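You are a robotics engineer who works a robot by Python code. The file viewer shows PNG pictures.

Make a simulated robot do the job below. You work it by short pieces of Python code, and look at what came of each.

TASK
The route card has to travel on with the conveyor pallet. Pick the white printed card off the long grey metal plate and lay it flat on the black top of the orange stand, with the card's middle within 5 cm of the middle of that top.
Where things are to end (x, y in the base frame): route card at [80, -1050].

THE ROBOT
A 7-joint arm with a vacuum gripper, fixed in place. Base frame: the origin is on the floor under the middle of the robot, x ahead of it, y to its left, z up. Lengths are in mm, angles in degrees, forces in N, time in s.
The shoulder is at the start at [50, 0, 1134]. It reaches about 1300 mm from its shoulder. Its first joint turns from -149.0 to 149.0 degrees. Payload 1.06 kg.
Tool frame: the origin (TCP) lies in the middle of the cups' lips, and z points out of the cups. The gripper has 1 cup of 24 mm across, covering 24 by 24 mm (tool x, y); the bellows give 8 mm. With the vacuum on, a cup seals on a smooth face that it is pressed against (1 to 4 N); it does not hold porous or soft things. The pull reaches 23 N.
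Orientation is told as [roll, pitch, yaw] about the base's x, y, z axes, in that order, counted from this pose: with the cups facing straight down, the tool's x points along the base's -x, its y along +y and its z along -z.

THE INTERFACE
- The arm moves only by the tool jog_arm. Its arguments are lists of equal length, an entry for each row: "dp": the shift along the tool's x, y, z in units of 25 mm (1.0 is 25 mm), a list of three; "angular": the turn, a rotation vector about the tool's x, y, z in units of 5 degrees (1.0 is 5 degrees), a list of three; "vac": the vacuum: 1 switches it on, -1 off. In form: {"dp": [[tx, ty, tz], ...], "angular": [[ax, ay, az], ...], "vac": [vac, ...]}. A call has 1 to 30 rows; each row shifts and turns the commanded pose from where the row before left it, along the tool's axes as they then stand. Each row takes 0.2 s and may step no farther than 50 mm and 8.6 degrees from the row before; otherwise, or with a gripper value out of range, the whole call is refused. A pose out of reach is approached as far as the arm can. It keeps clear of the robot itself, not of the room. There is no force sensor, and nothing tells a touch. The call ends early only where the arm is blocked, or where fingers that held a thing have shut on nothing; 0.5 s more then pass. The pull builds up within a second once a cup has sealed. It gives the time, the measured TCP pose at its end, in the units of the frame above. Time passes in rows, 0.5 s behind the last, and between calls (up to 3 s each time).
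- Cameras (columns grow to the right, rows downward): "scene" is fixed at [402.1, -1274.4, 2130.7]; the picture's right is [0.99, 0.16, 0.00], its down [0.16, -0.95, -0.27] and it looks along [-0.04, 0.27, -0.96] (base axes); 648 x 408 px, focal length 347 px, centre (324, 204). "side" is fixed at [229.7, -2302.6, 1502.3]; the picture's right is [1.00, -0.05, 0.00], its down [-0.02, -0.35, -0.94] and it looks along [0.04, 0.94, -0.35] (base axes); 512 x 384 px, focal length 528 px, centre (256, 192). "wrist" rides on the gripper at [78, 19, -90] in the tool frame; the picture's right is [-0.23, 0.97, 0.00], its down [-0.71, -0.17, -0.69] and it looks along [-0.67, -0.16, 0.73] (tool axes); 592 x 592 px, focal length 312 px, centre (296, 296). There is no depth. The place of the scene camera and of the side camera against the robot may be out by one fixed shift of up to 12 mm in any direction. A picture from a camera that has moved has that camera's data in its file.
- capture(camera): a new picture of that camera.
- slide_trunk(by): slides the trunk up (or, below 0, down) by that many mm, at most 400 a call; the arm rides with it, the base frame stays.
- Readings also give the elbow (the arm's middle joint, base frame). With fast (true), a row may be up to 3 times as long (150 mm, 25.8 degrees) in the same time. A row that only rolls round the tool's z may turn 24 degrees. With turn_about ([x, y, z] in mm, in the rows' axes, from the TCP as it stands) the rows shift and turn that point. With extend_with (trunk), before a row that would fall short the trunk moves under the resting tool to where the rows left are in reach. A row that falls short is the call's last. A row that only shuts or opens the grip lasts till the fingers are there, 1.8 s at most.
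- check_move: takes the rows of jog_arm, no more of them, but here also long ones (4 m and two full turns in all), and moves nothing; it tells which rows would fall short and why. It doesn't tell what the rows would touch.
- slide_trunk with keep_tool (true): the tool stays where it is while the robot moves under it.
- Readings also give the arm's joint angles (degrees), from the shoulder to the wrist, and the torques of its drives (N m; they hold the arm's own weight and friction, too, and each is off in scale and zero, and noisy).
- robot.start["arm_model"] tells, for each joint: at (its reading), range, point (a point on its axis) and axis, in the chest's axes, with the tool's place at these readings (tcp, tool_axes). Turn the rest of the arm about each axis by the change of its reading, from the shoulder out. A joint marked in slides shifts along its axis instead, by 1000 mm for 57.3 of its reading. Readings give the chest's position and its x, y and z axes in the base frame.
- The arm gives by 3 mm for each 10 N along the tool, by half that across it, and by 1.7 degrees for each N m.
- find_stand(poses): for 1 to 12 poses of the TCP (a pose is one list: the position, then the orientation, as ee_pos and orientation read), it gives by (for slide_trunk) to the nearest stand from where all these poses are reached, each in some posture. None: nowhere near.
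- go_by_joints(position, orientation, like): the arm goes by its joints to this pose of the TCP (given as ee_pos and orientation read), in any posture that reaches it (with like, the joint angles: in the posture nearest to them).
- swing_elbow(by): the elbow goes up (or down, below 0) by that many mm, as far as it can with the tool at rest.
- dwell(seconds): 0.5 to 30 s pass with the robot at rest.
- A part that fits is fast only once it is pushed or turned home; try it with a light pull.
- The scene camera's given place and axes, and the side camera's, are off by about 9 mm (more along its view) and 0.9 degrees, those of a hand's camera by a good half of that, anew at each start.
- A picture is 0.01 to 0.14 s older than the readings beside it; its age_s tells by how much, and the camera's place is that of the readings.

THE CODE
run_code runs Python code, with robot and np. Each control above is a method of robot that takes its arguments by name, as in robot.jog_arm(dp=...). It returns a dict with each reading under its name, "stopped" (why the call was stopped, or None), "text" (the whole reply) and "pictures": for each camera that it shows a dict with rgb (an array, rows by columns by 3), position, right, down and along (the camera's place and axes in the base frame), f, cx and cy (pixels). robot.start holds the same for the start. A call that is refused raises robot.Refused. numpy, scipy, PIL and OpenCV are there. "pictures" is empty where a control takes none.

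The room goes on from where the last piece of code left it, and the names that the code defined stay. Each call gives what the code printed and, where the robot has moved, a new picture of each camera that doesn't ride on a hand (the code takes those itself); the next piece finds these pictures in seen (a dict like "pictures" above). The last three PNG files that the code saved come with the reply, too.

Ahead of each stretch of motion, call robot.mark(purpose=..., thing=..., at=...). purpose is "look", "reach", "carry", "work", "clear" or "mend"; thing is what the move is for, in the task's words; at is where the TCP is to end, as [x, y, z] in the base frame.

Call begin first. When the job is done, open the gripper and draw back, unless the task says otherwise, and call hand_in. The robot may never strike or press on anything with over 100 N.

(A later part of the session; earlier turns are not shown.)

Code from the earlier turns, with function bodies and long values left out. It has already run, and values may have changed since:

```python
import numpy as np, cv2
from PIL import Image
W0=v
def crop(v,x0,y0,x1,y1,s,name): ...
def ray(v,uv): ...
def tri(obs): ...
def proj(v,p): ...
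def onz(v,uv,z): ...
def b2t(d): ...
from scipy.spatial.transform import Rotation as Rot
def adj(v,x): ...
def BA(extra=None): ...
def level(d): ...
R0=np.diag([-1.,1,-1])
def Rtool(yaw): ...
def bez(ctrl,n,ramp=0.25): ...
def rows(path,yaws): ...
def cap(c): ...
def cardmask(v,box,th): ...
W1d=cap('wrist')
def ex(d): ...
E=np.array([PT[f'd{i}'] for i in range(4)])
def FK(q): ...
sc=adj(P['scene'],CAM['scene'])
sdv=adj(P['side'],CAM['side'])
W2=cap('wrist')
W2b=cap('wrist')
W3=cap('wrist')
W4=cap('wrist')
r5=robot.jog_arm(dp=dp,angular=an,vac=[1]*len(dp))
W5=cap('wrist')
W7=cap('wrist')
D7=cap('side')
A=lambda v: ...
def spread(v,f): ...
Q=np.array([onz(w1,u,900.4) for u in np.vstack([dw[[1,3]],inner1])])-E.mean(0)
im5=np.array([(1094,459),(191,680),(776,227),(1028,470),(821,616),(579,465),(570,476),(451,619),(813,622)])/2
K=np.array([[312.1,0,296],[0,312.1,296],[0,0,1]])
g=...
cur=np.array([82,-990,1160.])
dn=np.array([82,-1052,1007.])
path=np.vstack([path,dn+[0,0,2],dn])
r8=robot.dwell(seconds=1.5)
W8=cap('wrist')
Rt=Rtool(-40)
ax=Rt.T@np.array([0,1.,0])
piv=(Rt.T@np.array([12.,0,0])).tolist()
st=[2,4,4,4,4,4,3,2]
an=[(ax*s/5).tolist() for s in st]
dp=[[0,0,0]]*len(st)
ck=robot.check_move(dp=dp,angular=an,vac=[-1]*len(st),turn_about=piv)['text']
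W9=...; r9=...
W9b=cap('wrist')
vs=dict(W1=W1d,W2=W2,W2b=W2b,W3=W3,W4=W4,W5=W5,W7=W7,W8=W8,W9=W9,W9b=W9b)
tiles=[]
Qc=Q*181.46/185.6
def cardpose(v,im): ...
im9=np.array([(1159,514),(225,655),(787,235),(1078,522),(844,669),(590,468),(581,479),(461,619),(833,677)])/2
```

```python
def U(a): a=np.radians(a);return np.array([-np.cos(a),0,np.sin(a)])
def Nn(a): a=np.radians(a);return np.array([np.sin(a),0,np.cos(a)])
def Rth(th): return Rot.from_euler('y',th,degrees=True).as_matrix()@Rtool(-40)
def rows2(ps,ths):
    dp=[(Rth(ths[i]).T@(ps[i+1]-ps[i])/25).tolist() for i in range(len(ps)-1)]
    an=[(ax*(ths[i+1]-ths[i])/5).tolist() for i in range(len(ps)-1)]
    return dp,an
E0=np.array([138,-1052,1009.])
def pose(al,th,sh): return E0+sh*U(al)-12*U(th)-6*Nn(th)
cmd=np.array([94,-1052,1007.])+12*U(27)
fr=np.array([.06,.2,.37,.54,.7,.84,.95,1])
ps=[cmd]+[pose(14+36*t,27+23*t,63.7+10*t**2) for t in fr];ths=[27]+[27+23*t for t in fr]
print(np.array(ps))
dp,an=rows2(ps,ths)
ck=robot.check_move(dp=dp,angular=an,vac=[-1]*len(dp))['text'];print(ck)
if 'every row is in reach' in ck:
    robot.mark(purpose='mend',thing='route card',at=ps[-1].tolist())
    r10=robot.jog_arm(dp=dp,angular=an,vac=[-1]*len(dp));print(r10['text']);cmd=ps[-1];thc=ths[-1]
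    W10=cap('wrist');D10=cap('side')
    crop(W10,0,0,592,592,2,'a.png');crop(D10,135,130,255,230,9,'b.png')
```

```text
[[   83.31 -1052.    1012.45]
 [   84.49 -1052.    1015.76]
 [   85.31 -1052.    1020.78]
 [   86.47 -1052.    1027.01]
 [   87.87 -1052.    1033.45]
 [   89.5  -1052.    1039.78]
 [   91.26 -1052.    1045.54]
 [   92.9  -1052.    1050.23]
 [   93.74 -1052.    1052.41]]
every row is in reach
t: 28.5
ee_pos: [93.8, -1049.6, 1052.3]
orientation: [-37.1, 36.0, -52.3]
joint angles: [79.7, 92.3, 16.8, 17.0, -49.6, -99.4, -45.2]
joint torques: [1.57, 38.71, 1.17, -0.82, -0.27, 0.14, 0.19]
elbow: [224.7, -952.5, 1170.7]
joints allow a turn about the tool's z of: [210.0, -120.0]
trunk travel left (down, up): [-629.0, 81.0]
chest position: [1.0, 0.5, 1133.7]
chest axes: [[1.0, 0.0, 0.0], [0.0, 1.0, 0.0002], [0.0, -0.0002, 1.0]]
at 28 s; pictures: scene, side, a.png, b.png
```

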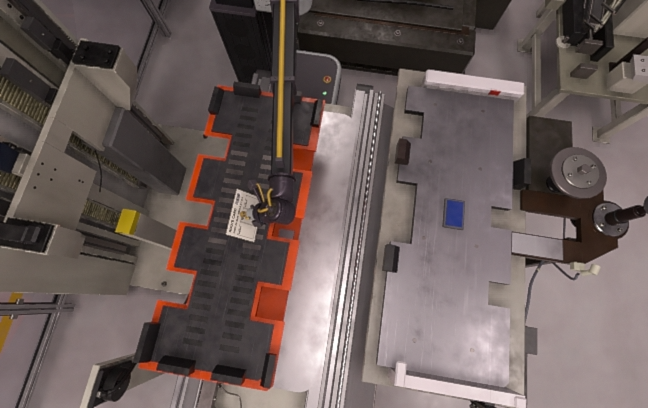

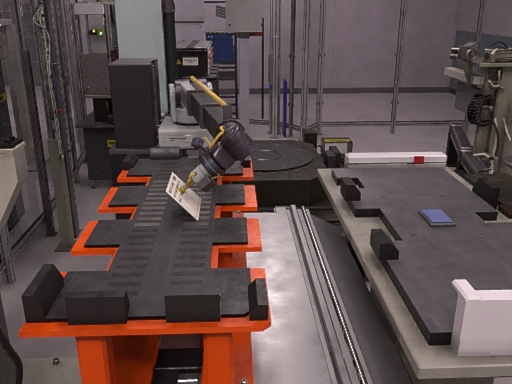

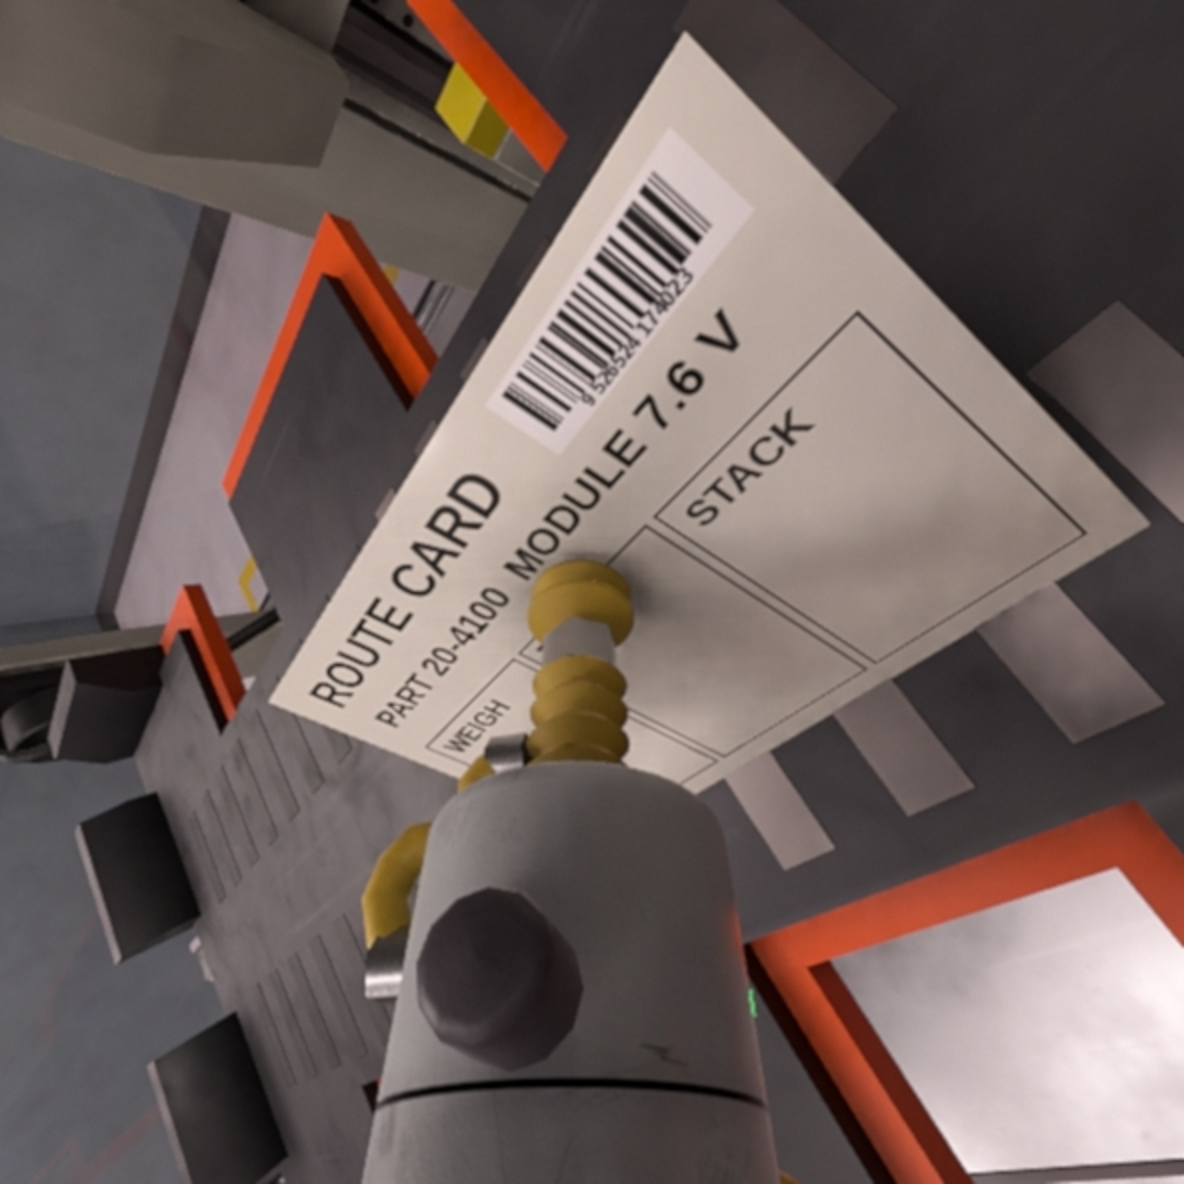

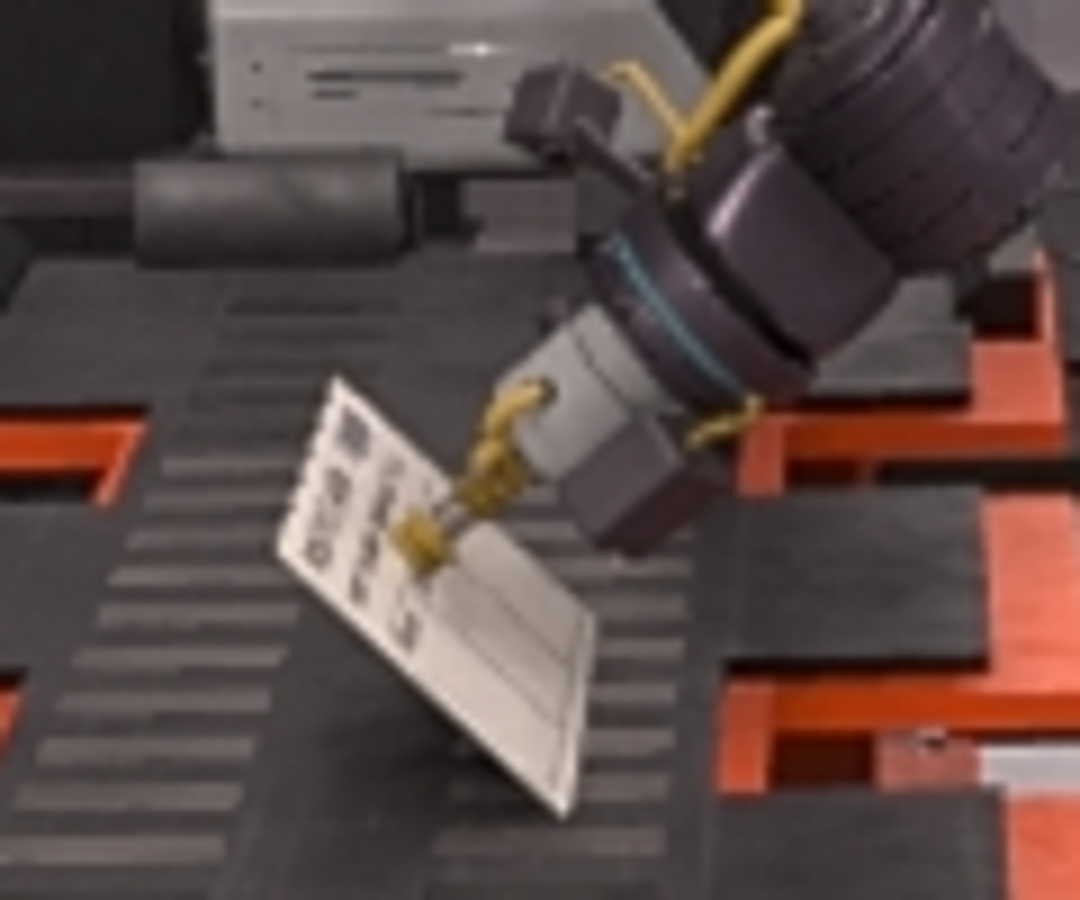

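```python
im10=np.array([(1151,523),(267,701),(858,312),(1086,533),(876,663),(654,517),(645,526),(519,653),(867,668)])/2
c,Rc=cardpose(W10,im10)
Ec=(E-E.mean(0))*181.46/185.6;Ec[:,2]=0
print(c,np.degrees(np.arccos(Rc[2,2])));print(c+Ec@Rc.T)
for u in [(567,818),(598,617)]: print(onz(sdv,np.array(u)/9+[135,130],1007.5))
for u,y in [((274,550),-1125),((337,372),-975),((632,556),-1080)]:
    o,d=ray(sdv,np.array(u)/9+[135,130]);print(o+d*(y-o[1])/d[1])
```

```text
[  109.59 -1048.94  1050.52] 46.47468139280725
[[   72.92  -975.21  1088.53]
 [  145.44  -974.94  1012.16]
 [  146.27 -1122.68  1012.5 ]
 [   73.72 -1122.91  1088.89]]
[  143.94 -1125.38  1007.5 ]
[ 144.04 -972.57 1007.5 ]
[   71.01 -1125.    1084.12]
[  71.68 -975.   1085.25]
[  160.94 -1080.    1064.88]
at 28 s; pictures: none, as the robot has not moved
```

```python
E0=np.array([144,-1052,1008.5])
ps=[cmd]+[pose(a,50,s) for a,s in [(46.5,81),(45,87),(42.5,94),(39.5,101)]]
ps+=[E0+105*U(a)+(q-12)*U(50)-6*Nn(50) for a,q in [(36,2),(31.5,7),(26,10),(20.5,13),(15,16),(10.5,20),(8,24)]]
ps+=[ps[-1]+[-7,0,0.5],ps[-1]+[-13,0,2],ps[-1]+[-16,0,3]]
print(np.array(ps))
dp,an=rows2(ps,[50]*len(ps))
ck=robot.check_move(dp=dp,angular=an,vac=[-1]*len(dp))['text'];print(ck)
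if 'every row is in reach' in ck:
    robot.mark(purpose='mend',thing='route card',at=ps[-1].tolist())
    r11=robot.jog_arm(dp=dp,angular=an,vac=[-1]*len(dp));print(r11['text']);cmd=ps[-1]
    W11=cap('wrist');D11=cap('side')
    crop(W11,0,0,592,592,2,'a.png');crop(D11,115,130,235,230,9,'b.png')
```

```text
[[   93.74 -1052.    1052.41]
 [   91.36 -1052.    1054.21]
 [   85.6  -1052.    1056.97]
 [   77.81 -1052.    1058.96]
 [   69.18 -1052.    1059.69]
 [   60.88 -1052.    1058.7 ]
 [   53.09 -1052.    1055.68]
 [   46.32 -1052.    1049.14]
 [   40.41 -1052.    1042.18]
 [   35.41 -1052.    1034.88]
 [   31.02 -1052.    1029.91]
 [   27.71 -1052.    1028.45]
 [   20.71 -1052.    1028.95]
 [   14.71 -1052.    1030.45]
 [   11.71 -1052.    1031.45]]
every row is in reach
t: 31.6
ee_pos: [12.4, -1051.6, 1032.4]
orientation: [-37.1, 35.9, -52.2]
joint angles: [84.0, 91.2, 16.5, 16.6, -49.7, -95.3, -47.3]
joint torques: [1.21, 39.46, -0.04, -1.31, -0.29, 0.11, 0.17]
elbow: [147.9, -952.0, 1155.3]
joints allow a turn about the tool's z of: [220.0, -120.0]
trunk travel left (down, up): [-629.0, 81.0]
chest position: [0.9, 0.5, 1133.7]
chest axes: [[1.0, 0.0, 0.0001], [0.0, 1.0, 0.0002], [-0.0001, -0.0002, 1.0]]
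at 32 s; pictures: scene, side, a.png, b.png
```

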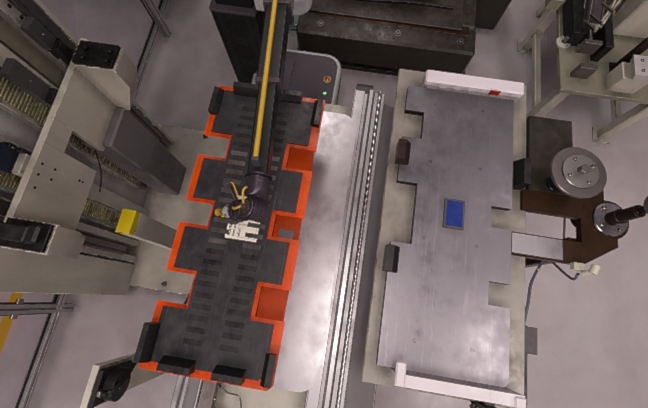

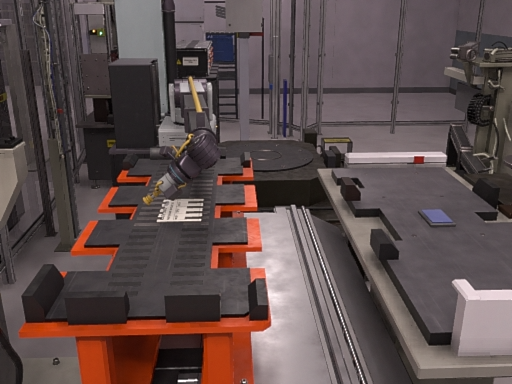

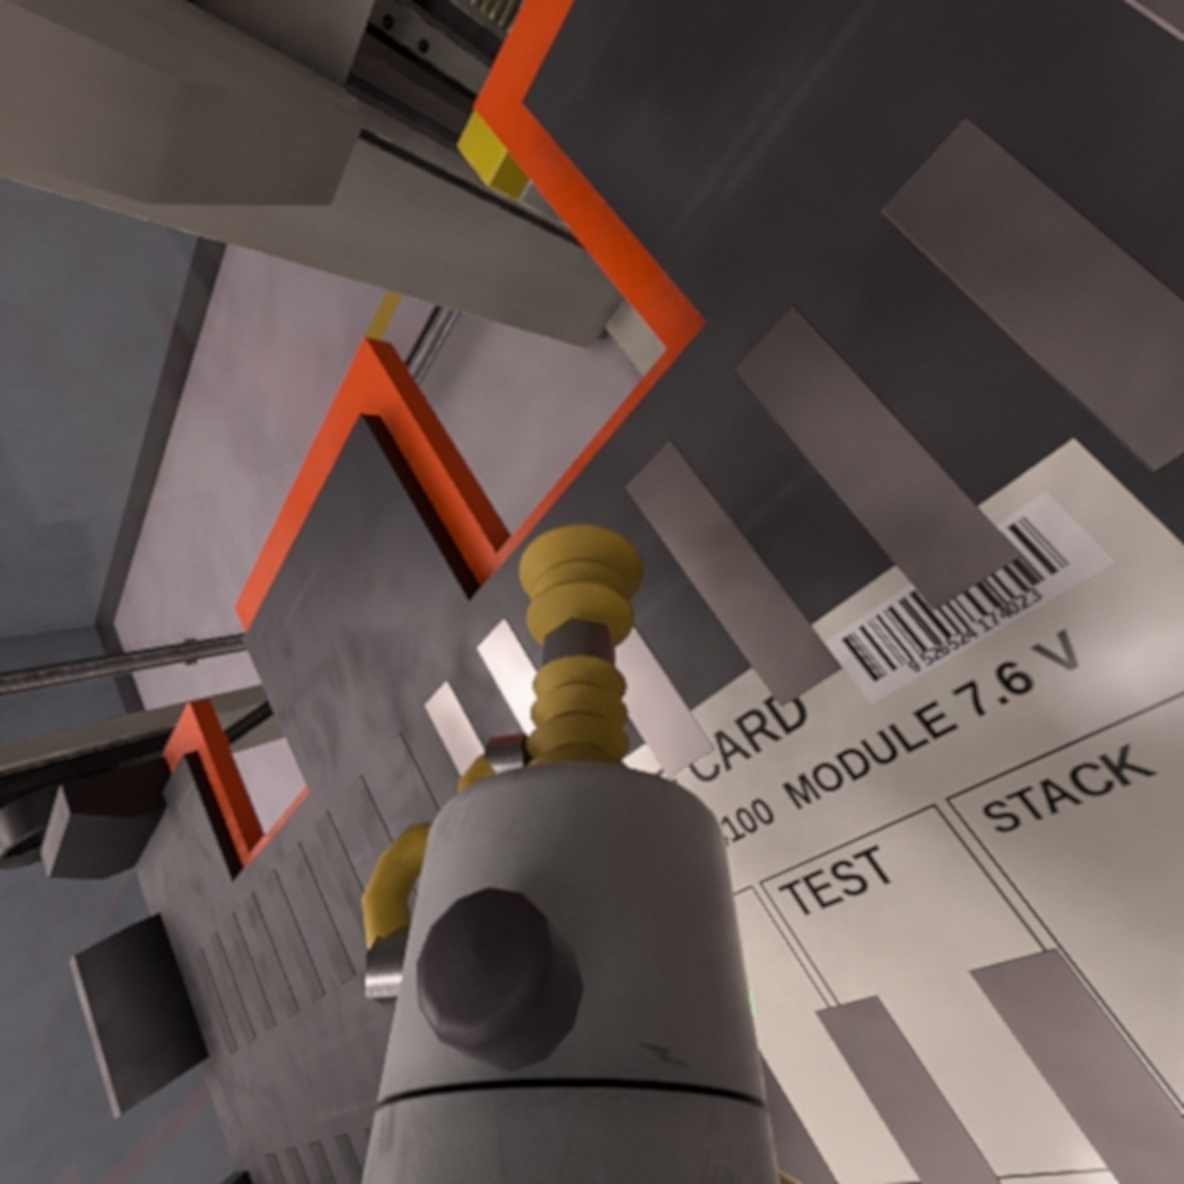

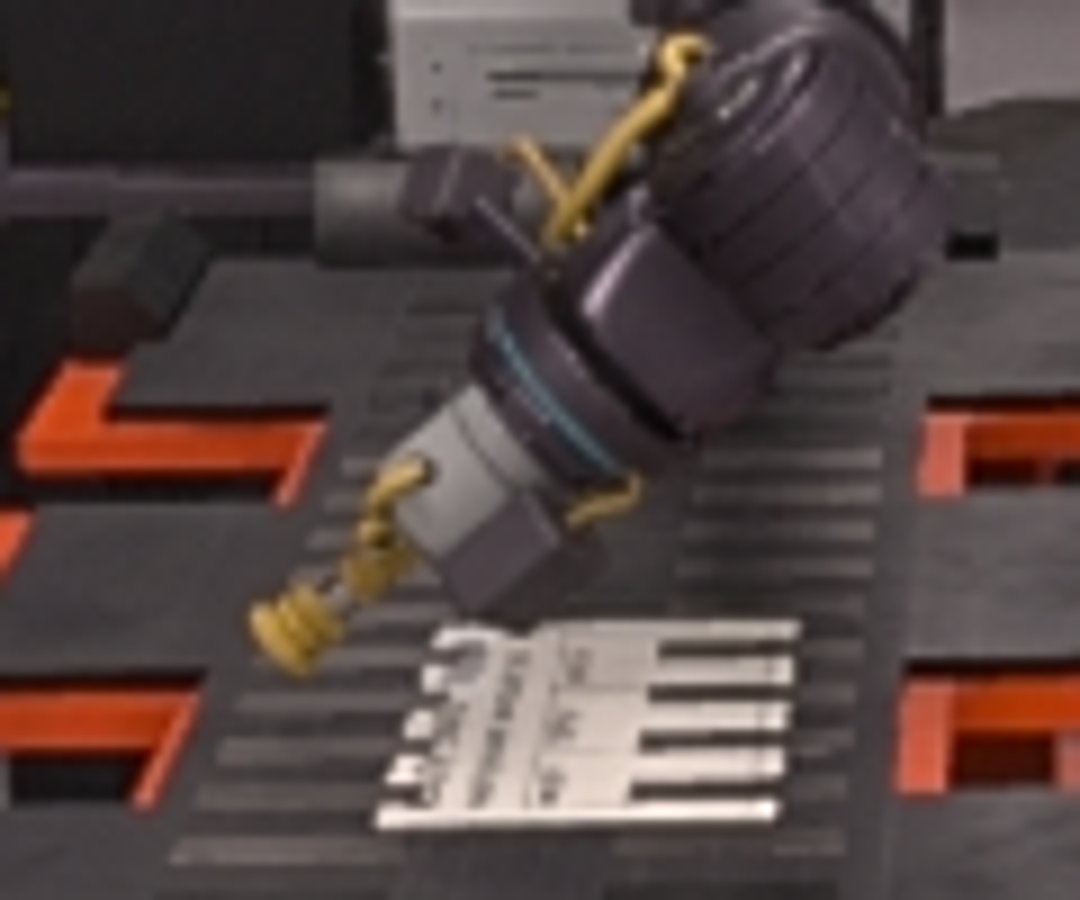

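```python
end=np.array([12,-980,1170.])
path,f=bez([cmd,cmd+[0,0,80],end],10,.4)
dp,an=rows2(list(path),list(50*(1-f)))
ck=robot.check_move(dp=dp,angular=an,vac=[-1]*len(dp))['text'];print(ck,np.linalg.norm(an,axis=1).max()*5)
if 'every row is in reach' in ck:
    robot.mark(purpose='clear',thing='route card',at=end.tolist())
    r12=robot.jog_arm(dp=dp,angular=an,vac=[-1]*len(dp));print(r12['text'])
    W12=cap('wrist');S12=cap('scene')
    crop(W12,0,0,592,592,2,'a.png');crop(S12,195,180,305,260,10,'b.png')
```

```text
every row is in reach 7.016725590793137
t: 33.9
ee_pos: [12.6, -978.4, 1169.4]
orientation: [0.0, 0.3, -39.8]
joint angles: [92.1, 103.1, 15.0, 15.2, -0.2, -103.2, -52.4]
joint torques: [1.08, 36.31, 7.73, 3.01, 0.32, 0.04, 0.18]
elbow: [13.6, -881.3, 1340.0]
joints allow a turn about the tool's z of: [220.0, -120.0]
trunk travel left (down, up): [-629.0, 81.0]
chest position: [1.0, 0.6, 1133.7]
chest axes: [[1.0, 0.0, 0.0], [0.0, 1.0, 0.0001], [0.0, -0.0001, 1.0]]
at 34 s; pictures: scene, side, a.png, b.png
```

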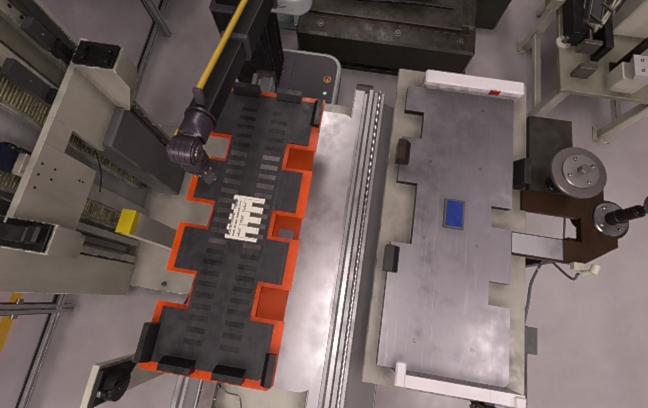

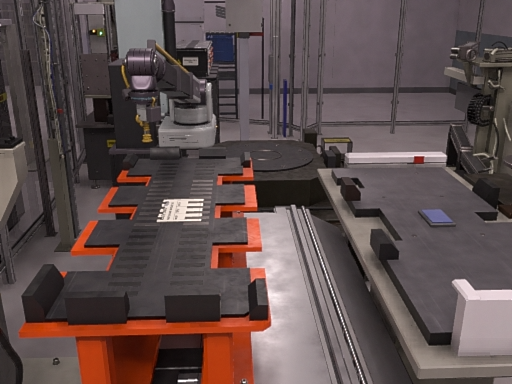

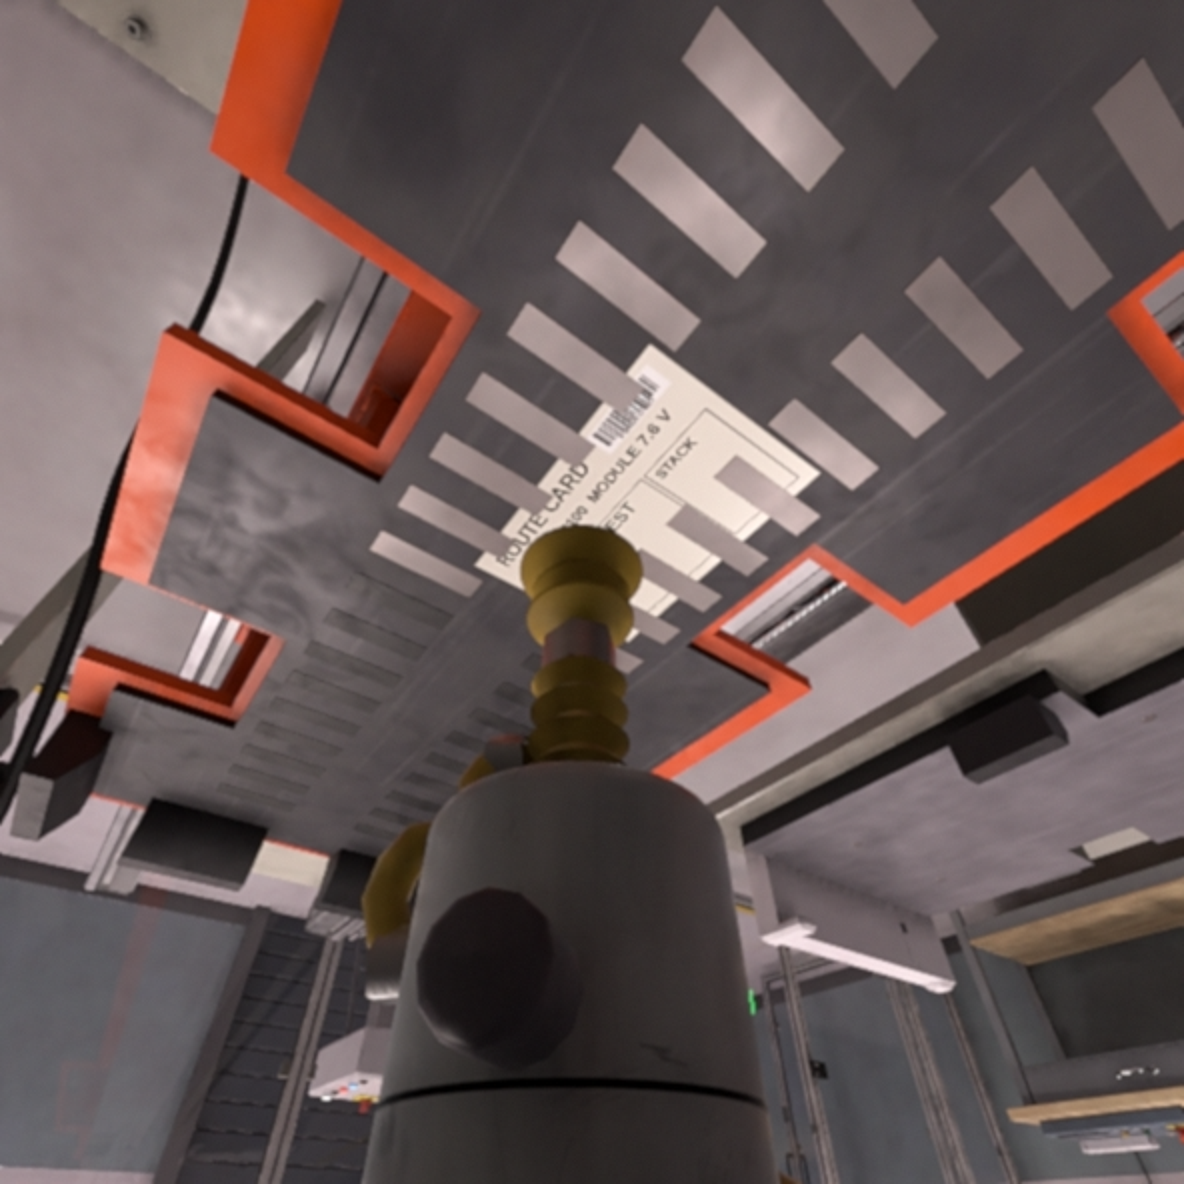

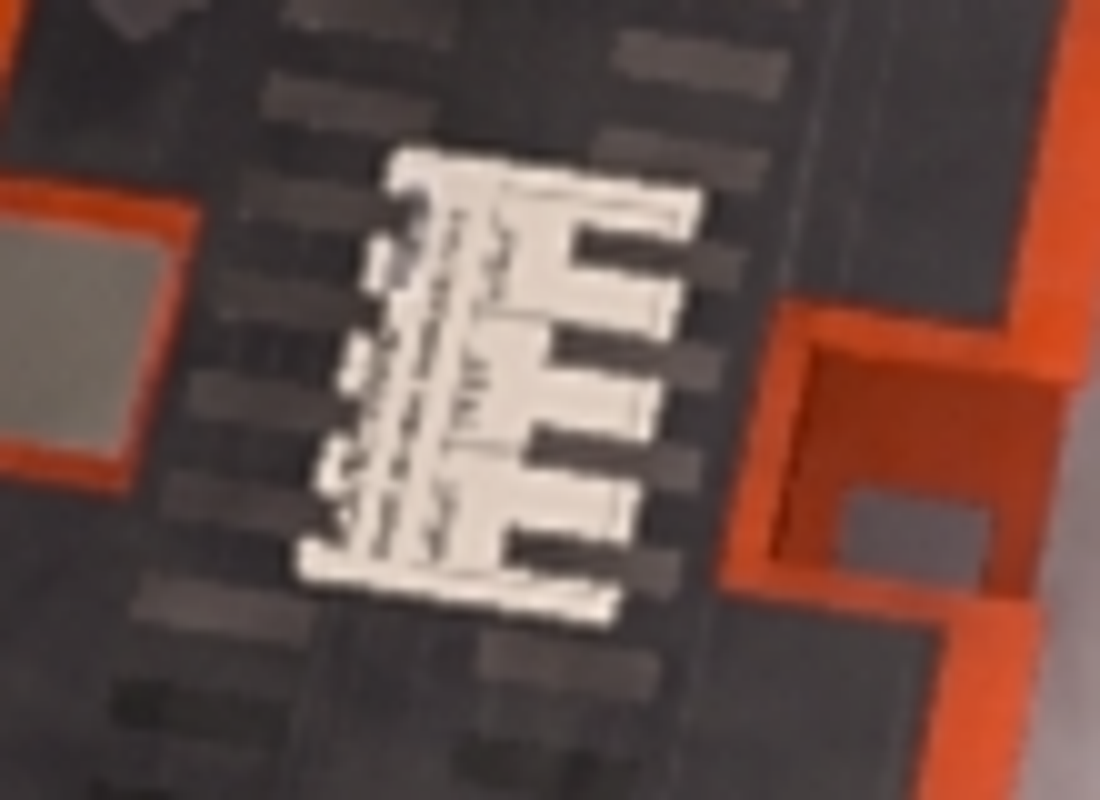

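```python
F=np.array([onz(sc,np.array(u)/10+[195,180],1007.5) for u in [(392,143),(706,187),(612,626),(293,578)]])
print(F,F.mean(0),np.linalg.norm(F.mean(0)[:2]-[80,-1050]))
m=(onz(A(W12),(822/2,472/2),1007.5)+onz(A(W12),(474/2,565/2),1007.5))/2;print(m,np.linalg.norm(m[:2]-[80,-1050]))
S13=cap('scene')
for v in (S12,S13): print(cardmask(v,(215,185,275,250),150))
```

```text
[[   42.17  -975.33  1007.5 ]
 [  151.27  -973.61  1007.5 ]
 [  151.62 -1125.98  1007.5 ]
 [   44.37 -1127.15  1007.5 ]] [   97.36 -1050.52  1007.5 ] 17.365804848842902
[   98.38 -1049.31  1007.5 ] 18.393521336777624
(array([ 10,  10,  40,  47, 975], dtype=int32), array([244.51, 217.85]))
(array([ 10,  10,  40,  47, 974], dtype=int32), array([244.52, 217.83]))
at 34 s; pictures: none, as the robot has not moved
```

Request:
hand_in()

```text
Handed in.
```

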